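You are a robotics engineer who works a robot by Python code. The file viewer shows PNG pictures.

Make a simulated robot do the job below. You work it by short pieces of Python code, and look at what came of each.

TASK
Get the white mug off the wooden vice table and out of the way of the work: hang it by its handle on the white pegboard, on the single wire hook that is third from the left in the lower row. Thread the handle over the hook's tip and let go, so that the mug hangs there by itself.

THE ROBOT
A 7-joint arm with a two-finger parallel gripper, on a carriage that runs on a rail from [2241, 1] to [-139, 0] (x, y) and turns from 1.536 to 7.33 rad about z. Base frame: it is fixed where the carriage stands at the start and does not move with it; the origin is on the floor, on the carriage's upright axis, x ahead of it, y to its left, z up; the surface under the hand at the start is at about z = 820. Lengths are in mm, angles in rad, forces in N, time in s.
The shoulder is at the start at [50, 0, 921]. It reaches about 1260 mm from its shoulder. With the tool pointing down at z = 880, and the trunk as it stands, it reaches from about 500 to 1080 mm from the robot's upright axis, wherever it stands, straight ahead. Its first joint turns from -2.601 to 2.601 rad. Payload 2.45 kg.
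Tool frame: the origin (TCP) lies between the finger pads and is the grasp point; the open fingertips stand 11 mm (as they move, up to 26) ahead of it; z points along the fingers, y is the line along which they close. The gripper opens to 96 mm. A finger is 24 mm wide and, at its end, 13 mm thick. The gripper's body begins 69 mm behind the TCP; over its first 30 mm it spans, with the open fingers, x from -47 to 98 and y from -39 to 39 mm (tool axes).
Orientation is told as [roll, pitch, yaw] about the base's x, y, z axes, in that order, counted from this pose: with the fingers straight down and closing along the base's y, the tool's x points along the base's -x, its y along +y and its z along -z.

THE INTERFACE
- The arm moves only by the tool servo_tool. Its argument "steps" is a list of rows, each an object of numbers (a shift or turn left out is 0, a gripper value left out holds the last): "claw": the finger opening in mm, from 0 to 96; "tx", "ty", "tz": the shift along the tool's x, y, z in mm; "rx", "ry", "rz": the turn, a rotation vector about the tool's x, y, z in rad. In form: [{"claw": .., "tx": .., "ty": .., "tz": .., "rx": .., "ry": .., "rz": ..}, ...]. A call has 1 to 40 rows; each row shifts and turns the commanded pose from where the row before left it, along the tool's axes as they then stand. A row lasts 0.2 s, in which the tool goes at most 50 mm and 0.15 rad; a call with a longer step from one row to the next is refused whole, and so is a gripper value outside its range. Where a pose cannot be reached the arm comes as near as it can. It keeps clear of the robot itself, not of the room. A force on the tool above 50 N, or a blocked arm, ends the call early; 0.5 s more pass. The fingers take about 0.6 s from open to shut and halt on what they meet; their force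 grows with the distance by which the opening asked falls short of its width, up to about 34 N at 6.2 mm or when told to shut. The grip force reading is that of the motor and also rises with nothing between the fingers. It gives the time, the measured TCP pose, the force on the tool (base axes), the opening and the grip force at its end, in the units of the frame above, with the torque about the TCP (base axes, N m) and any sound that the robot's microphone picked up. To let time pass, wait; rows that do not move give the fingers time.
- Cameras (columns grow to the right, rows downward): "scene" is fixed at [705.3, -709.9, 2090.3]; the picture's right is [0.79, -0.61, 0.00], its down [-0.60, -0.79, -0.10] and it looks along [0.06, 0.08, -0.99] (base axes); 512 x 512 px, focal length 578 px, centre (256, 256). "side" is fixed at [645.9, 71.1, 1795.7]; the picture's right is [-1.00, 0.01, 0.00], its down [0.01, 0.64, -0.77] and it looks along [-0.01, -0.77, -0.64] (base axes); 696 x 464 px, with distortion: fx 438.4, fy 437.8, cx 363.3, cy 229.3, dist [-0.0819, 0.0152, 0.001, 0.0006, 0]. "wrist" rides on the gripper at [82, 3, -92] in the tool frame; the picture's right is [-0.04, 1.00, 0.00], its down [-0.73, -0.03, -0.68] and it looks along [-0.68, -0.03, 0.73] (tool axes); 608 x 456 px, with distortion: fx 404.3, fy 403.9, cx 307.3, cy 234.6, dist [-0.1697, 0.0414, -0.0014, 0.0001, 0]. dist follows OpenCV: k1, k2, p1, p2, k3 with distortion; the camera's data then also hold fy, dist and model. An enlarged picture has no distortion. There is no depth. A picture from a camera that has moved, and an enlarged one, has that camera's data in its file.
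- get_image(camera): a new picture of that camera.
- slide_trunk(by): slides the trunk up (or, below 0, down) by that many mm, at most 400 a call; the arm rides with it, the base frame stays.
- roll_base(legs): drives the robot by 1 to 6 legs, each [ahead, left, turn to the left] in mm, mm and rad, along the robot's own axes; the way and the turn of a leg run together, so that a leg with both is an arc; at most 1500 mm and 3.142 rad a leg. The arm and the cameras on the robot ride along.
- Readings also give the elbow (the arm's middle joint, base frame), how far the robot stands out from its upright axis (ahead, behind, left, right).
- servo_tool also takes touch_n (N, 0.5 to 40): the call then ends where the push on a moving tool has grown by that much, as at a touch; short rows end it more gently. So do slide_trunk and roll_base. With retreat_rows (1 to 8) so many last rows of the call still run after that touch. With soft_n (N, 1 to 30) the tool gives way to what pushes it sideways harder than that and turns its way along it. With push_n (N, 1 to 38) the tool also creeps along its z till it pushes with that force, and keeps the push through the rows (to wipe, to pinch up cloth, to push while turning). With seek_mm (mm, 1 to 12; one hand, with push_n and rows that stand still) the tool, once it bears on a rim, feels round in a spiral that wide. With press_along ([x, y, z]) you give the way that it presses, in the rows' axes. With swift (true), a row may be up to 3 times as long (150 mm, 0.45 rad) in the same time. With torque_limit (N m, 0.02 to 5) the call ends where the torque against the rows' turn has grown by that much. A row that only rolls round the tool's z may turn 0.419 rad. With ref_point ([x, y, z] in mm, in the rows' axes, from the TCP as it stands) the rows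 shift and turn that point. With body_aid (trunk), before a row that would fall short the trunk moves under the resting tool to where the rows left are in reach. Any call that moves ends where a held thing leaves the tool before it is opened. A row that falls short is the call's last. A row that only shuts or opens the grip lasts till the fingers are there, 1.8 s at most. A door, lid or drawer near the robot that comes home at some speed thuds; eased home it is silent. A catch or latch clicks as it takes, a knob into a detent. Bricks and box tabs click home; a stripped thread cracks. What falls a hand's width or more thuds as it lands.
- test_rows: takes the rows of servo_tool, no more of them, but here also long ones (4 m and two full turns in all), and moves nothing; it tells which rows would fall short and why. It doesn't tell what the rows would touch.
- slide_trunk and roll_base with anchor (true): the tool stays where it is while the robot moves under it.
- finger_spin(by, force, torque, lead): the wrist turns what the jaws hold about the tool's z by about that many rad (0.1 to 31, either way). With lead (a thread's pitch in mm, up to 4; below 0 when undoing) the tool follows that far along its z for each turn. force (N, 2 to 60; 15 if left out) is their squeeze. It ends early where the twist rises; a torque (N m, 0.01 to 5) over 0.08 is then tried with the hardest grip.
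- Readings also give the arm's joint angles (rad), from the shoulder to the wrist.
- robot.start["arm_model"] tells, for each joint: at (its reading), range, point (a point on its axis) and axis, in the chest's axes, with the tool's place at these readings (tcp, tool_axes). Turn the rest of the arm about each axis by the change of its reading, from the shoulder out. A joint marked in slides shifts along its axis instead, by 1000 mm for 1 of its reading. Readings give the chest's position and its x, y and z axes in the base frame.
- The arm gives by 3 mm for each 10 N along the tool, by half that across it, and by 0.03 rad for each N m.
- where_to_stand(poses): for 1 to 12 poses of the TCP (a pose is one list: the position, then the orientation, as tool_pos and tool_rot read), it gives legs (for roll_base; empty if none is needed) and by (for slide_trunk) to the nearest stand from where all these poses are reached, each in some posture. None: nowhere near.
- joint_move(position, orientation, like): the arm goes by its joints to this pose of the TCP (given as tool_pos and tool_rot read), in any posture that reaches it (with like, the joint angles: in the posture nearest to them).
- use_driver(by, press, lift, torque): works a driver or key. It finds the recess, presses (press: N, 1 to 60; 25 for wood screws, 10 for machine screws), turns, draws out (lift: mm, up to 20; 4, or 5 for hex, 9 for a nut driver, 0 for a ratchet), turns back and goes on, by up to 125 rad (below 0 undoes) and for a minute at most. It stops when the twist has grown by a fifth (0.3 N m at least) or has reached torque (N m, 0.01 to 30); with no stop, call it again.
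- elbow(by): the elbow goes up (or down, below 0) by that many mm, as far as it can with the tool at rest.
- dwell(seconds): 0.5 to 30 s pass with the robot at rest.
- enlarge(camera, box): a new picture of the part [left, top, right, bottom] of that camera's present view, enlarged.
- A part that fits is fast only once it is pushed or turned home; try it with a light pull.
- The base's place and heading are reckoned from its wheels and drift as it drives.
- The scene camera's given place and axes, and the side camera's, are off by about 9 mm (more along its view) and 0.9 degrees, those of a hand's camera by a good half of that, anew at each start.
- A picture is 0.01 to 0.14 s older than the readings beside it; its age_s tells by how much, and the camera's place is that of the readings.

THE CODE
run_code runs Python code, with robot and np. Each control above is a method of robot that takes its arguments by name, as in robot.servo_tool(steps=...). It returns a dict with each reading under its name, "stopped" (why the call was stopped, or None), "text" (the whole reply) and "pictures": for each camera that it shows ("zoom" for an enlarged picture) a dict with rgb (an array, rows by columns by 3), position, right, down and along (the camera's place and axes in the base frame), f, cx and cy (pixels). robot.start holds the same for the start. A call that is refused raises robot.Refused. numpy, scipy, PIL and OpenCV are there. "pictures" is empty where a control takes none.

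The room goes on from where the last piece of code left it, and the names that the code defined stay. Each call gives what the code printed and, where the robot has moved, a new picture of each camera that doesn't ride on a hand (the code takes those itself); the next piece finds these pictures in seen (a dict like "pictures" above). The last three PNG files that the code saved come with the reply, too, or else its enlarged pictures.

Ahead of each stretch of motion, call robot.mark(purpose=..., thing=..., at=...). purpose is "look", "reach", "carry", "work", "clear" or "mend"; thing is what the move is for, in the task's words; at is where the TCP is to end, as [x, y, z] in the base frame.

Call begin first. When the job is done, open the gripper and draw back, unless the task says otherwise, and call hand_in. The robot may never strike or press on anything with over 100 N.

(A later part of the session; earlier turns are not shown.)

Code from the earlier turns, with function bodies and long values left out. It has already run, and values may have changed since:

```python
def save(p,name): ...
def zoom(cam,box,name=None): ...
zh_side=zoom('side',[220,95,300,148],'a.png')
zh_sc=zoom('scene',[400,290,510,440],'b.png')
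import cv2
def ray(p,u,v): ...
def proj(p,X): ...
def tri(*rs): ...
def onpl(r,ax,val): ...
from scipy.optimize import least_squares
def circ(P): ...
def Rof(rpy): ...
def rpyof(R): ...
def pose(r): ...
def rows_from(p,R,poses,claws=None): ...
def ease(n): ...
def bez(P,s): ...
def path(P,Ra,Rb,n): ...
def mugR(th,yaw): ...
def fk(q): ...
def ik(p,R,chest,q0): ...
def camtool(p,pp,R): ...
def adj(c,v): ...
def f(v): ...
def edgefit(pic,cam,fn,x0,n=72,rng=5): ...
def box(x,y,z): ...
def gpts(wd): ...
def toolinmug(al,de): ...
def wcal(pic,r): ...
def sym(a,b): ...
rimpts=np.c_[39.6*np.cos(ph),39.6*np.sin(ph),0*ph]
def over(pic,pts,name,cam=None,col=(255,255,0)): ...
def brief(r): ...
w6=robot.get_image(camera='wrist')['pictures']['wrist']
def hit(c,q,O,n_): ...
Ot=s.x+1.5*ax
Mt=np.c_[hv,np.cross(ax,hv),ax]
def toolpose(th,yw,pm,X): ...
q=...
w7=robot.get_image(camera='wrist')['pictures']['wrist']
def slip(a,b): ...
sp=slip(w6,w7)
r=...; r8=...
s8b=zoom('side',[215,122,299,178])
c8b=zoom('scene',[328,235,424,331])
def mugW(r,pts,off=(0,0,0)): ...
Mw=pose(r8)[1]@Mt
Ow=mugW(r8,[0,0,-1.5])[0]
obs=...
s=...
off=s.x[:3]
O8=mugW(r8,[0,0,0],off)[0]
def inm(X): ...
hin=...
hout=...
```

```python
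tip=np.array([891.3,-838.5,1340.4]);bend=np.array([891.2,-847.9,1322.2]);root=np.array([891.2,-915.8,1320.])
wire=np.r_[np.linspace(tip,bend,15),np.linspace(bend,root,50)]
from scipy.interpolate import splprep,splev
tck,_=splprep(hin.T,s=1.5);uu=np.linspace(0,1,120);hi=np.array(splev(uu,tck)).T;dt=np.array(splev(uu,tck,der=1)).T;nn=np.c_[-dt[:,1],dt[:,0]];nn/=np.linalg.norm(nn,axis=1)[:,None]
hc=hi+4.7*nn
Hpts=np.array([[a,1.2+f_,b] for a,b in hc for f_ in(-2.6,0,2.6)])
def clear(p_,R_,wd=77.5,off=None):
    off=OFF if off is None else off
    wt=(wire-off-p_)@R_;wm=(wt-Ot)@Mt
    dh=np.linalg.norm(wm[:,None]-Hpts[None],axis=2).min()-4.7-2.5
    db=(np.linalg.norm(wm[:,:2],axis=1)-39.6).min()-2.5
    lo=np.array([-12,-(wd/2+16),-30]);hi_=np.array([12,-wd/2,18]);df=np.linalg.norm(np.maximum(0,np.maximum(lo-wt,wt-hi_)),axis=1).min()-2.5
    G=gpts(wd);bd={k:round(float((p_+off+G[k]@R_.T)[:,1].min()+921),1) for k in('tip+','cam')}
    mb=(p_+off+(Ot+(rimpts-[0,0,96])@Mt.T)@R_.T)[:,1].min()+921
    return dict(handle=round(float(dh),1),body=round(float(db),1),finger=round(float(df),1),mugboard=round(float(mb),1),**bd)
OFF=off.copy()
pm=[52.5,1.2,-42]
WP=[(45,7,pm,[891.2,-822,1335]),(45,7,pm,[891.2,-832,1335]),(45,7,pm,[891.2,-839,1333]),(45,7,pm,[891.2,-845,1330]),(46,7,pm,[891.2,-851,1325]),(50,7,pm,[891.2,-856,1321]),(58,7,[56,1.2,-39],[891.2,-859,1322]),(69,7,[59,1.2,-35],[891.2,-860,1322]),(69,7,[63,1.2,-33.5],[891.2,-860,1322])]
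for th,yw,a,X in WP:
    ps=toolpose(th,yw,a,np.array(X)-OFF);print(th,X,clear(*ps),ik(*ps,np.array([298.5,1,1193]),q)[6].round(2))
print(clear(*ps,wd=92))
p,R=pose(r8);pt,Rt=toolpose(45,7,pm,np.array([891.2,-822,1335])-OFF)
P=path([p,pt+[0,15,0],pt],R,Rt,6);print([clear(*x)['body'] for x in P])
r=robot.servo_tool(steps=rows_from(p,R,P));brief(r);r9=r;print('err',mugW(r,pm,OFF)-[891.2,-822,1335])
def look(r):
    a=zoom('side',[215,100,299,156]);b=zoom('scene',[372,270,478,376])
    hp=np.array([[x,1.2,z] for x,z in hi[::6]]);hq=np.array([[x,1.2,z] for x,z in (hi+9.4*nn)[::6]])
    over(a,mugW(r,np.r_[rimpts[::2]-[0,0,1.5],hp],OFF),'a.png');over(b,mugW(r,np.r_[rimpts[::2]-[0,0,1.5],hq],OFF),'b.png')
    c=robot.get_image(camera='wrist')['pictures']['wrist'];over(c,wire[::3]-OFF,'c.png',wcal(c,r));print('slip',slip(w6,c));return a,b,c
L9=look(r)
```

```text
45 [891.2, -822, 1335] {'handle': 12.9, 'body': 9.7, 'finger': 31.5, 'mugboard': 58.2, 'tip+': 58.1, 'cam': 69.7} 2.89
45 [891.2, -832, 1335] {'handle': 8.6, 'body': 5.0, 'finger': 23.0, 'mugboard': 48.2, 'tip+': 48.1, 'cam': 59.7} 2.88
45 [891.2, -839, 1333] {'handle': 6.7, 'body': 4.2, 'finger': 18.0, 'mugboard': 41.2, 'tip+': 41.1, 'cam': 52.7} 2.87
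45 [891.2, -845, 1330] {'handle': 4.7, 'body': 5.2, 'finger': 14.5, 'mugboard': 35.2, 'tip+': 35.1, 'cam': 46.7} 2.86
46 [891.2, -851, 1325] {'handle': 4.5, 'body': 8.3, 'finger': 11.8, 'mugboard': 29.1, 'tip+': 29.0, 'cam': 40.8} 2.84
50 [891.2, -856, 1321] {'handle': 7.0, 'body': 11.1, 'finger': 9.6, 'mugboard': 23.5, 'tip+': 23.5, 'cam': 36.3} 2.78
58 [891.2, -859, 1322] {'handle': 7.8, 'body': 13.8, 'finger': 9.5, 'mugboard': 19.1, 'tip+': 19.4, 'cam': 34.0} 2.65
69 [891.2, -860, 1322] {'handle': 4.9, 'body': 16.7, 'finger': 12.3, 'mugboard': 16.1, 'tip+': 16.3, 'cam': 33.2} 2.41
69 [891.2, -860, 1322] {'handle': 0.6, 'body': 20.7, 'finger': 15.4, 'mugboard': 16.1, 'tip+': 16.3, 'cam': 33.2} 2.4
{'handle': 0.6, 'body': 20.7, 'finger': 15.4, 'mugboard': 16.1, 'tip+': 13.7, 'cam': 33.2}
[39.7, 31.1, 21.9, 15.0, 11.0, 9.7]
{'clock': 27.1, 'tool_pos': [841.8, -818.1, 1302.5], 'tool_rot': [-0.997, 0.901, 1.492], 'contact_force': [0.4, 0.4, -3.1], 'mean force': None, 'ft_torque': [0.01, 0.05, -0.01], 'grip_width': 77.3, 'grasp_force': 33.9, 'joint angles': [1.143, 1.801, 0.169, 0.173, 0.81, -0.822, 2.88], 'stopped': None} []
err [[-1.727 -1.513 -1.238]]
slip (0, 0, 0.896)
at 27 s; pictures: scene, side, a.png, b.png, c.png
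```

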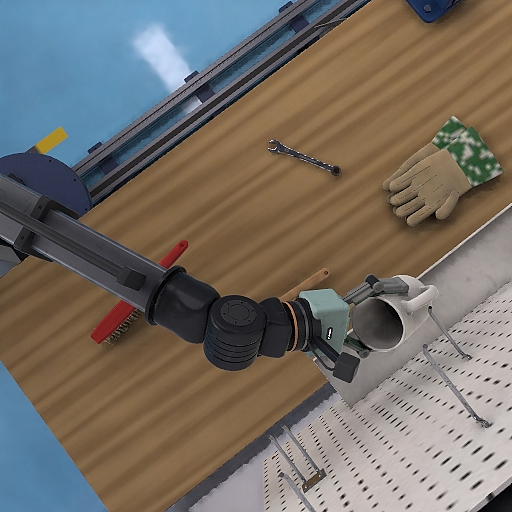

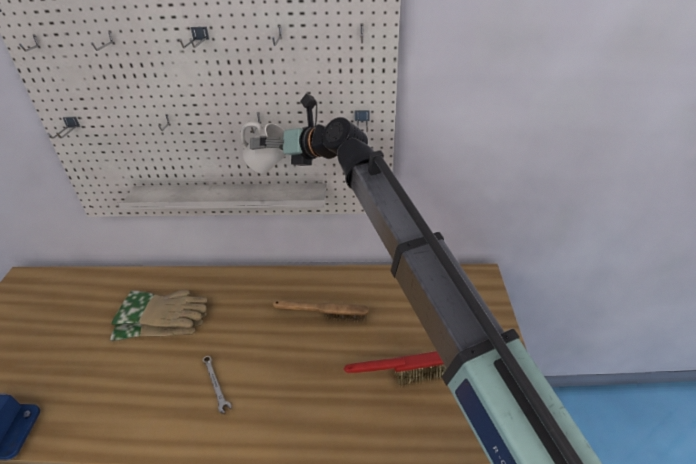

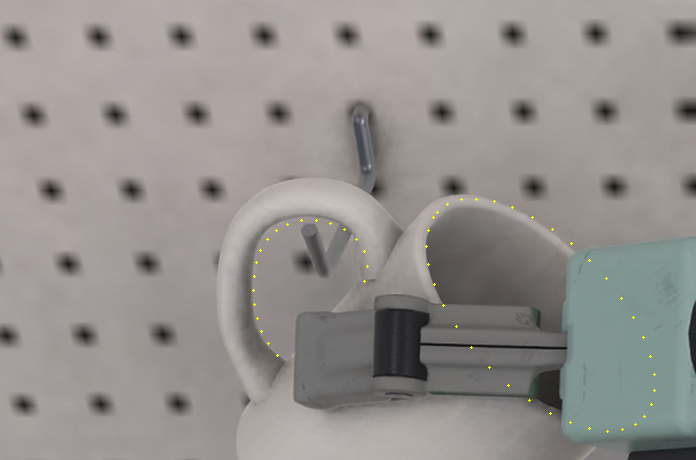

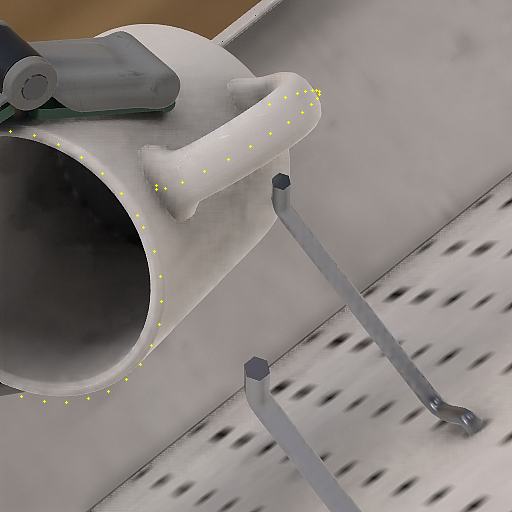

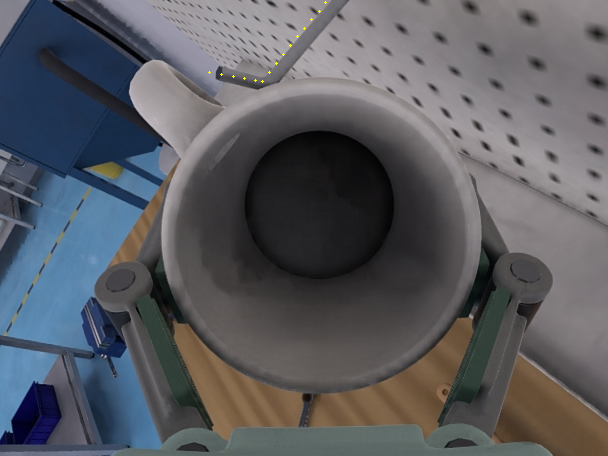

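```python
OFF=off+[0.3,1.6,1.3]
from scipy.interpolate import PchipInterpolator
p,R=pose(r9);X0=mugW(r9,pm,OFF)[0];print(X0)
WP=[(45,7,pm,list(X0)),(45,7,pm,[891,-832,1334.7]),(45,7,pm,[891,-839,1332.7]),(45,7,pm,[891,-845,1329.7]),(46,7,pm,[891,-851,1325]),(50,7,pm,[891.2,-856.5,1321]),(58,7,[56,1.2,-39],[891.2,-860.5,1322]),(69,6,[59,1.2,-35],[891.2,-863,1322])]
A=np.array([np.r_[a,b,c,d] for a,b,c,d in WP]);tt=np.array([0,2.4,4,5.5,7.2,9.3,12,16]);ip=PchipInterpolator(tt,A)
P=[toolpose(v[0],v[1],v[2:5],v[5:]-OFF) for v in ip(np.arange(1,17))]
print([min(clear(*x).values()) for x in P])
rows=rows_from(p,R,P);t=robot.test_rows(steps=rows)['text'];print(t)
robot.mark(purpose='carry',thing='white mug',at=[float(x) for x in P[-1][0]])
if 'every row' in t:
    r=robot.servo_tool(steps=rows,touch_n=4);brief(r);r10=r;print(mugW(r,[59,1.2,-35],OFF),clear(*pose(r)))
    L10=look(r)
```

```text
[ 889.773 -821.913 1335.062]
[8.1, 6.0, 4.7, 4.5, 4.9, 4.1, 4.3, 5.6, 7.0, 8.3, 8.1, 8.4, 8.1, 6.9, 5.9, 5.0]
every row is in reach
{'clock': 31.0, 'tool_pos': [864.7, -862.7, 1265.8], 'tool_rot': [-1.617, 0.818, 1.03], 'contact_force': [-0.2, 0.3, -2.6], 'mean force': None, 'ft_torque': [-0.04, 0.12, -0.02], 'grip_width': 77.3, 'grasp_force': 33.7, 'joint angles': [1.157, 1.649, 0.182, 0.185, 1.522, -0.658, 2.41], 'stopped': None} []
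[[ 892.541 -863.697 1322.551]] {'handle': 5.2, 'body': 15.6, 'finger': 10.0, 'mugboard': 13.0, 'tip+': 12.2, 'cam': 27.5}
slip (0, 1, 0.862)
at 31 s; pictures: scene, side, a.png, b.png, c.png
```

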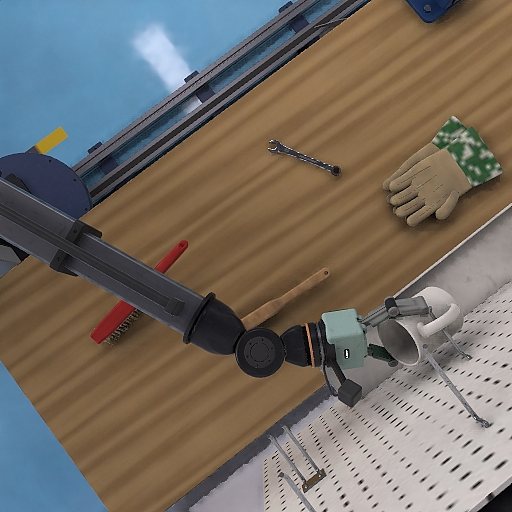

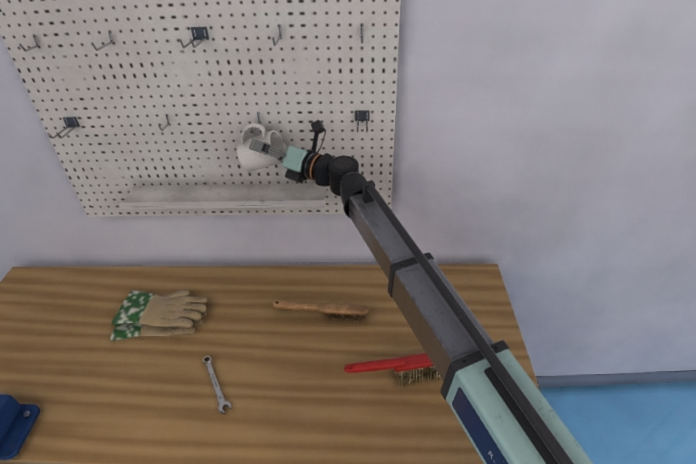

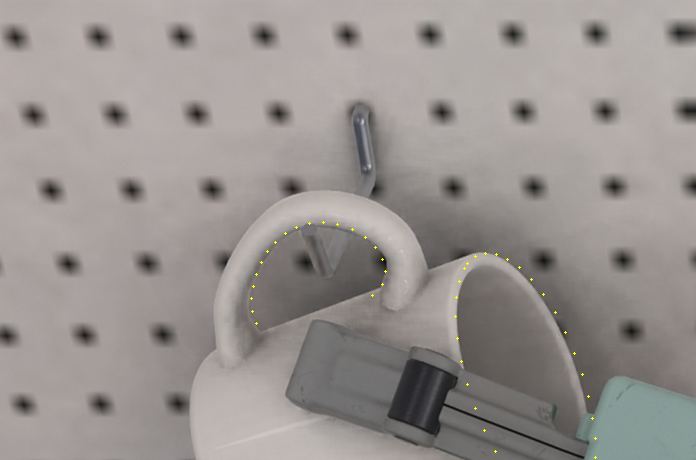

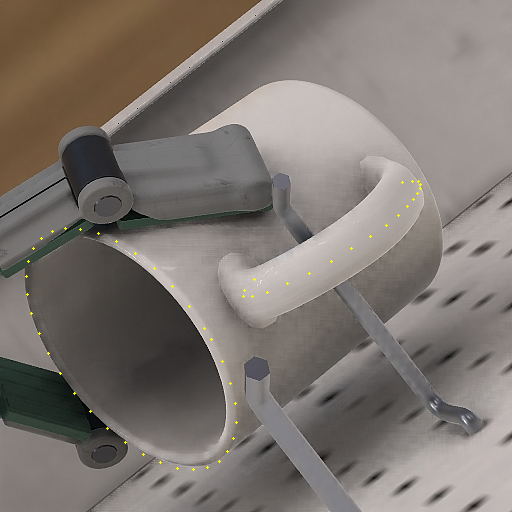

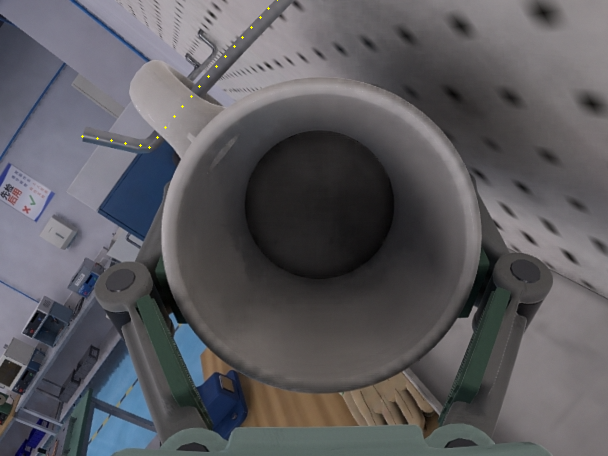

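```python
p,R=pose(r10)
robot.mark(purpose='carry',thing='white mug',at=[float(x) for x in p+[0,0,-6]])
P=[(p+[0,0,-d],R) for d in (1.5,3,4,5,5.8,6.6,7.3)]
r=robot.servo_tool(steps=rows_from(p,R,P),touch_n=2);brief(r);r11=r;print(clear(*pose(r)))
L11=look(r)
```

```text
{'clock': 32.8, 'tool_pos': [865.5, -862.8, 1261.9], 'tool_rot': [-1.617, 0.818, 1.03], 'contact_force': [-0.3, 0.6, -1.9], 'mean force': None, 'ft_torque': [0.02, 0.08, 0.03], 'grip_width': 77.3, 'grasp_force': 33.4, 'joint angles': [1.157, 1.644, 0.183, 0.185, 1.529, -0.656, 2.402], 'stopped': "stopped in row 7: the force on the tool changed by as much as was asked; the commanded pose now lies on the row's line, as far along as the tool got"} []
{'handle': 1.3, 'body': 19.0, 'finger': 13.2, 'mugboard': 12.9, 'tip+': 12.1, 'cam': 27.4}
slip (0, 1, 0.862)
at 33 s; pictures: scene, side, a.png, b.png, c.png
```

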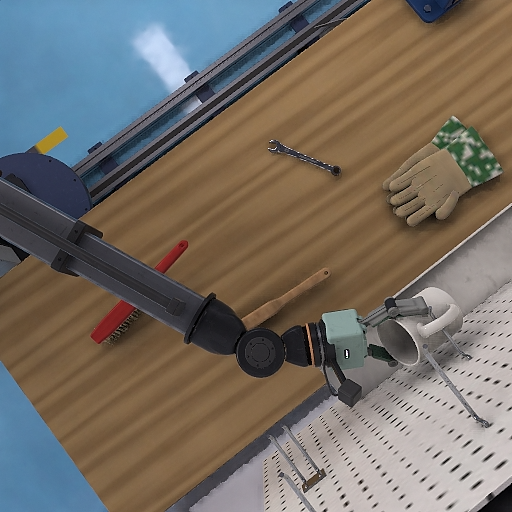

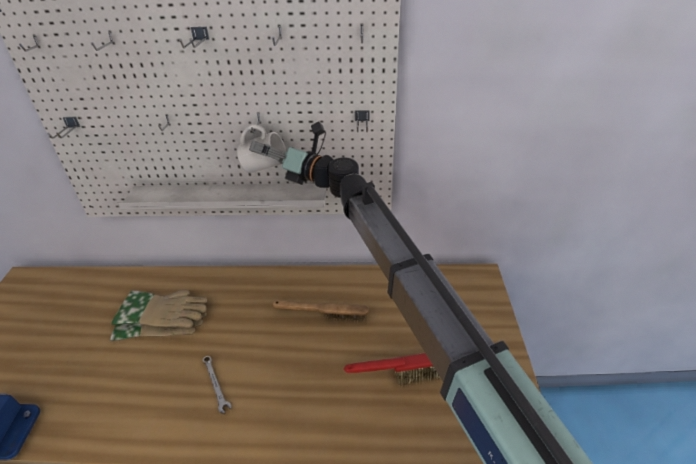

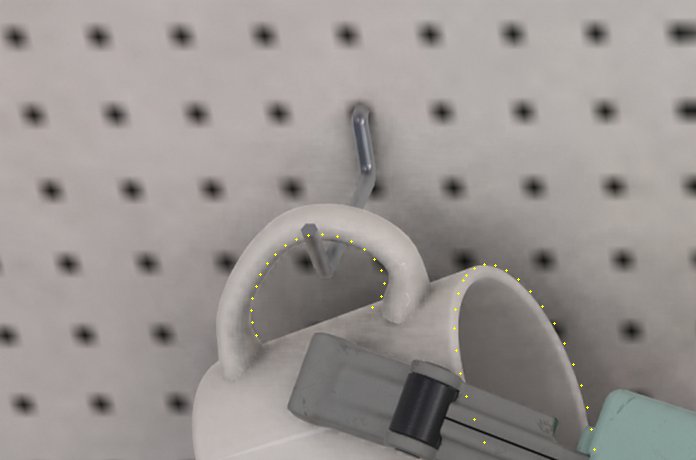

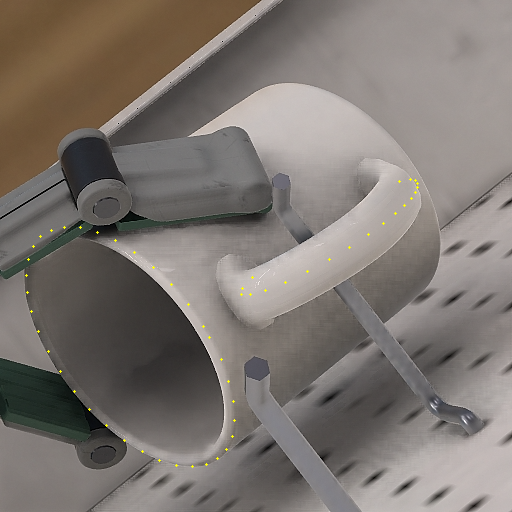

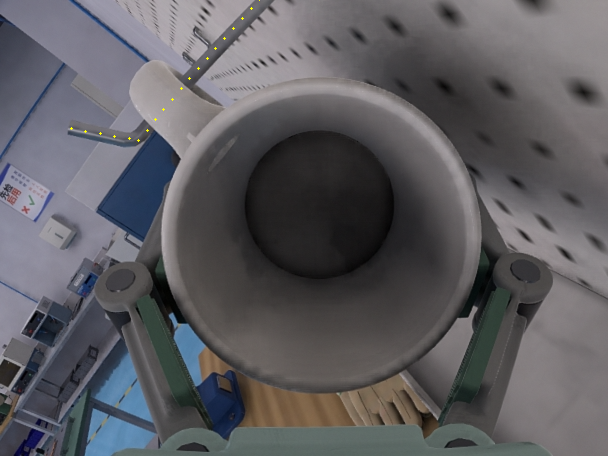

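```python
p,R=pose(r11);print(clear(p,R,wd=96))
endp=p-95*R[:,2]+[-15,110,0]
robot.mark(purpose='clear',thing='white mug',at=[float(x) for x in endp])
r=robot.servo_tool(steps=[{'claw':80},{'claw':86},{'claw':96},{},{}]);brief(r);r12=r
L12=look(r)
```

```text
{'handle': 1.3, 'body': 19.0, 'finger': 13.1, 'mugboard': 12.9, 'tip+': 8.7, 'cam': 27.4}
{'clock': 34.6, 'tool_pos': [863.1, -862.3, 1262.0], 'tool_rot': [-1.618, 0.819, 1.031], 'contact_force': [0.3, 0.3, 0.2], 'mean force': [0.16, 0.11, -0.6], 'ft_torque': [0.02, -0.01, 0.02], 'grip_width': 95.5, 'grasp_force': 0.1, 'joint angles': [1.157, 1.646, 0.182, 0.185, 1.527, -0.658, 2.403], 'stopped': None} []
slip (3, 4, 0.855)
at 35 s; pictures: scene, side, a.png, b.png, c.png
```

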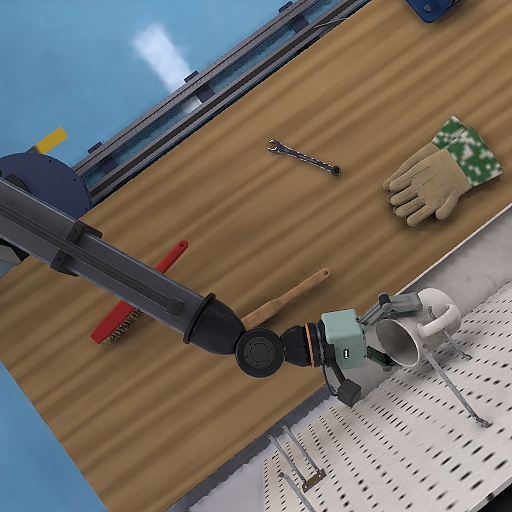

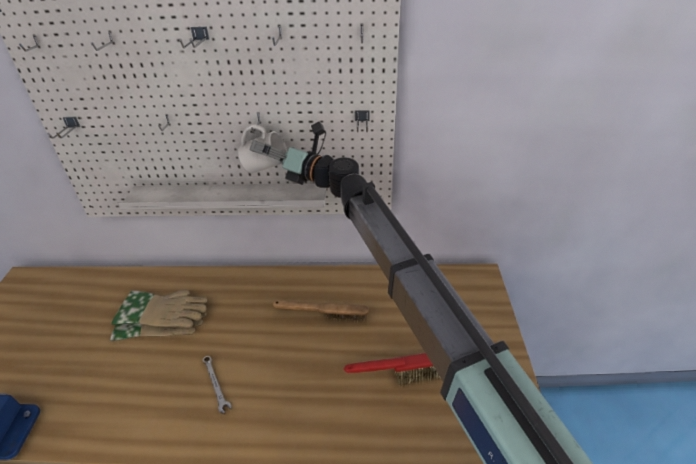

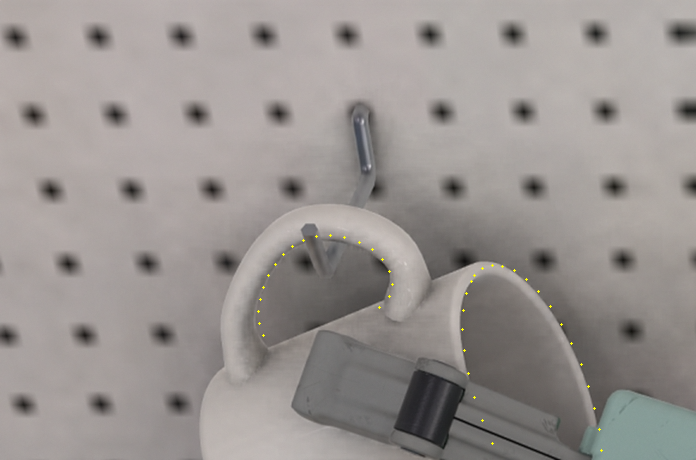

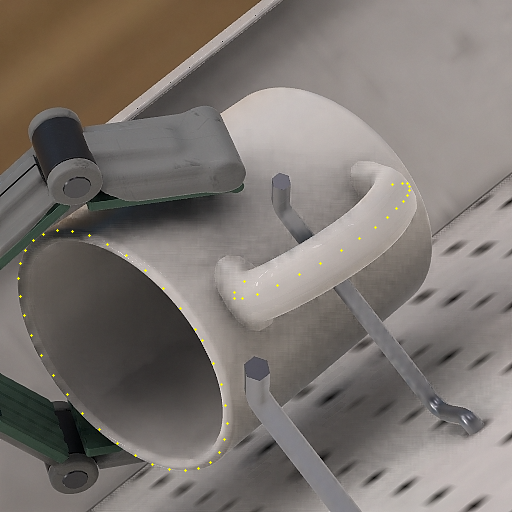

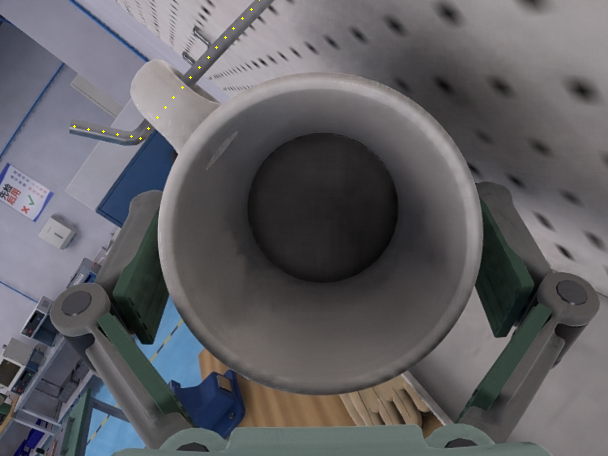

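```python
p,R=pose(r12);d1=-(0.9*R[:,2]+0.43*R[:,0]);print(d1)
endp=p+125*d1+[-10,95,0]
P=path([p,p+70*d1,p+130*d1,endp],R,R,12)
G=gpts(96);allp=np.vstack(list(G.values()))
fing=np.array([[x,y,z] for x in(-12,0,12) for y in(-48,48) for z in np.linspace(-33,11,8)])
Om=mugW(r12,[0,0,0])[0];Mm=R@Mt;l4=np.r_[np.linspace([649,-839,1340],[649,-848,1322],5),np.linspace([649,-848,1322],[649,-916,1320],10)]
cl=[]
for a,B in P:
    m=(a+fing@B.T-Om)@Mm;W=a+OFF+allp@B.T
    cl.append([np.hypot(np.maximum(0,np.linalg.norm(m[:,:2],axis=1)-39.6),np.maximum(0,m[:,2])).min(),np.linalg.norm(W[:,None]-l4[None],axis=2).min(),W[:,1].min()+921,W[:,2].min()])
cl=np.array(cl);print(cl.min(0))
rows=rows_from(p,R,P);t=robot.test_rows(steps=rows)['text'];print(t)
if 'every row' in t and cl[:,0].min()>6 and cl[:,1].min()>25:
    robot.mark(purpose='clear',thing='white mug',at=[float(x) for x in endp])
    r=robot.servo_tool(steps=rows);brief(r)
    e1=zoom('side',[205,100,325,185],'a.png');e2=zoom('scene',[372,270,478,376],'b.png');save(robot.get_image(camera='wrist')['pictures']['wrist'],'c.png')
```

```text
[-0.636  0.687 -0.343]
[   8.36    47.327   11.95  1160.443]
every row is in reach
{'clock': 37.5, 'tool_pos': [773.9, -680.2, 1218.5], 'tool_rot': [-1.618, 0.819, 1.029], 'contact_force': [0.3, 0.4, 0.0], 'mean force': None, 'ft_torque': [0.03, 0.0, 0.0], 'grip_width': 95.5, 'grasp_force': 0.0, 'joint angles': [1.175, 1.599, 0.08, 0.084, 1.587, -0.672, 2.328], 'stopped': None} []
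at 38 s; pictures: scene, side, a.png, b.png, c.png
```

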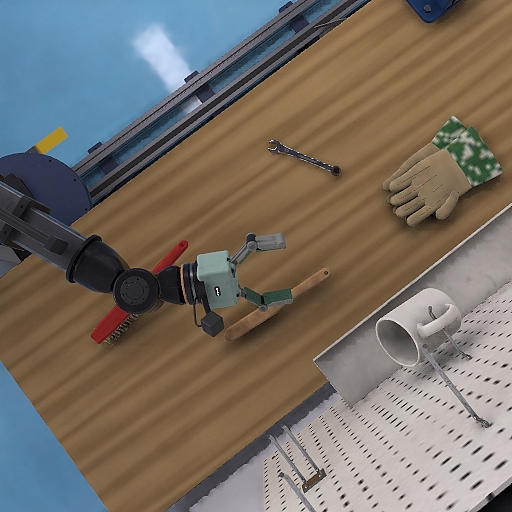

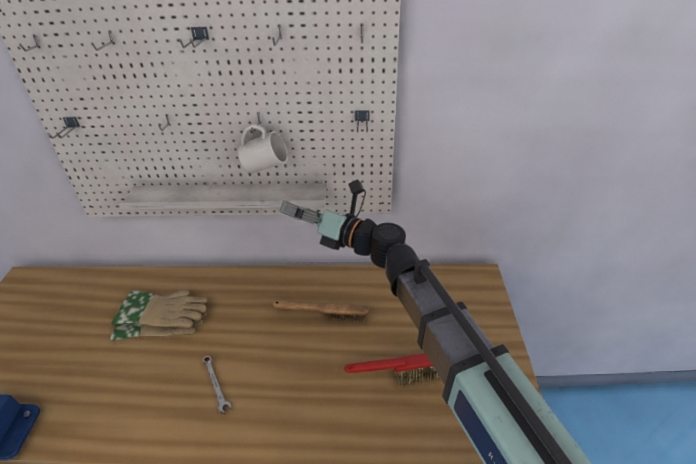

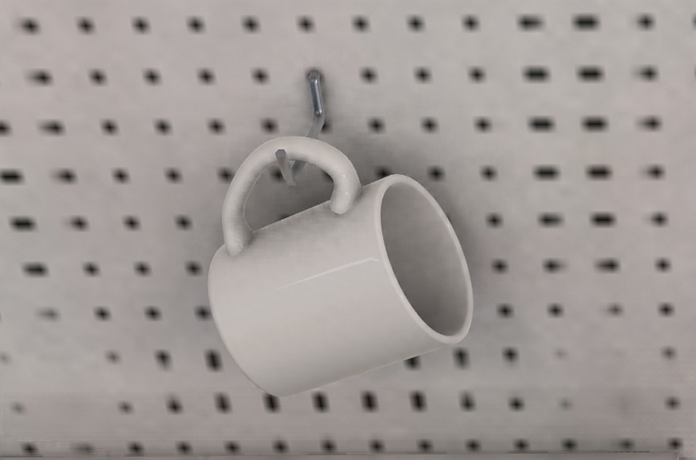

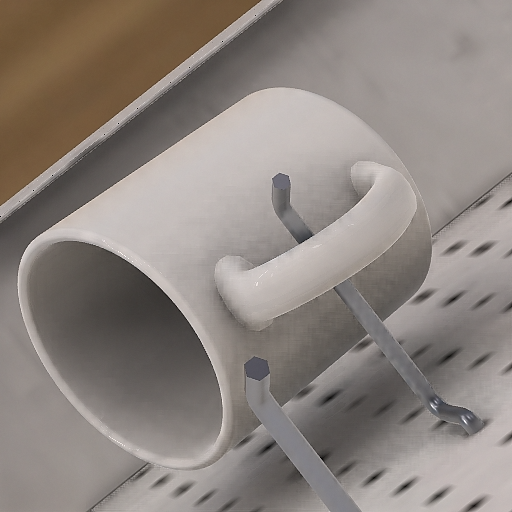

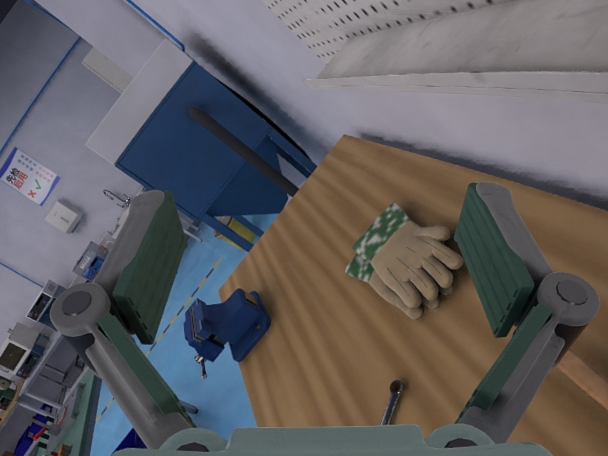

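Request:
hand_in()

```text
Handed in.
```

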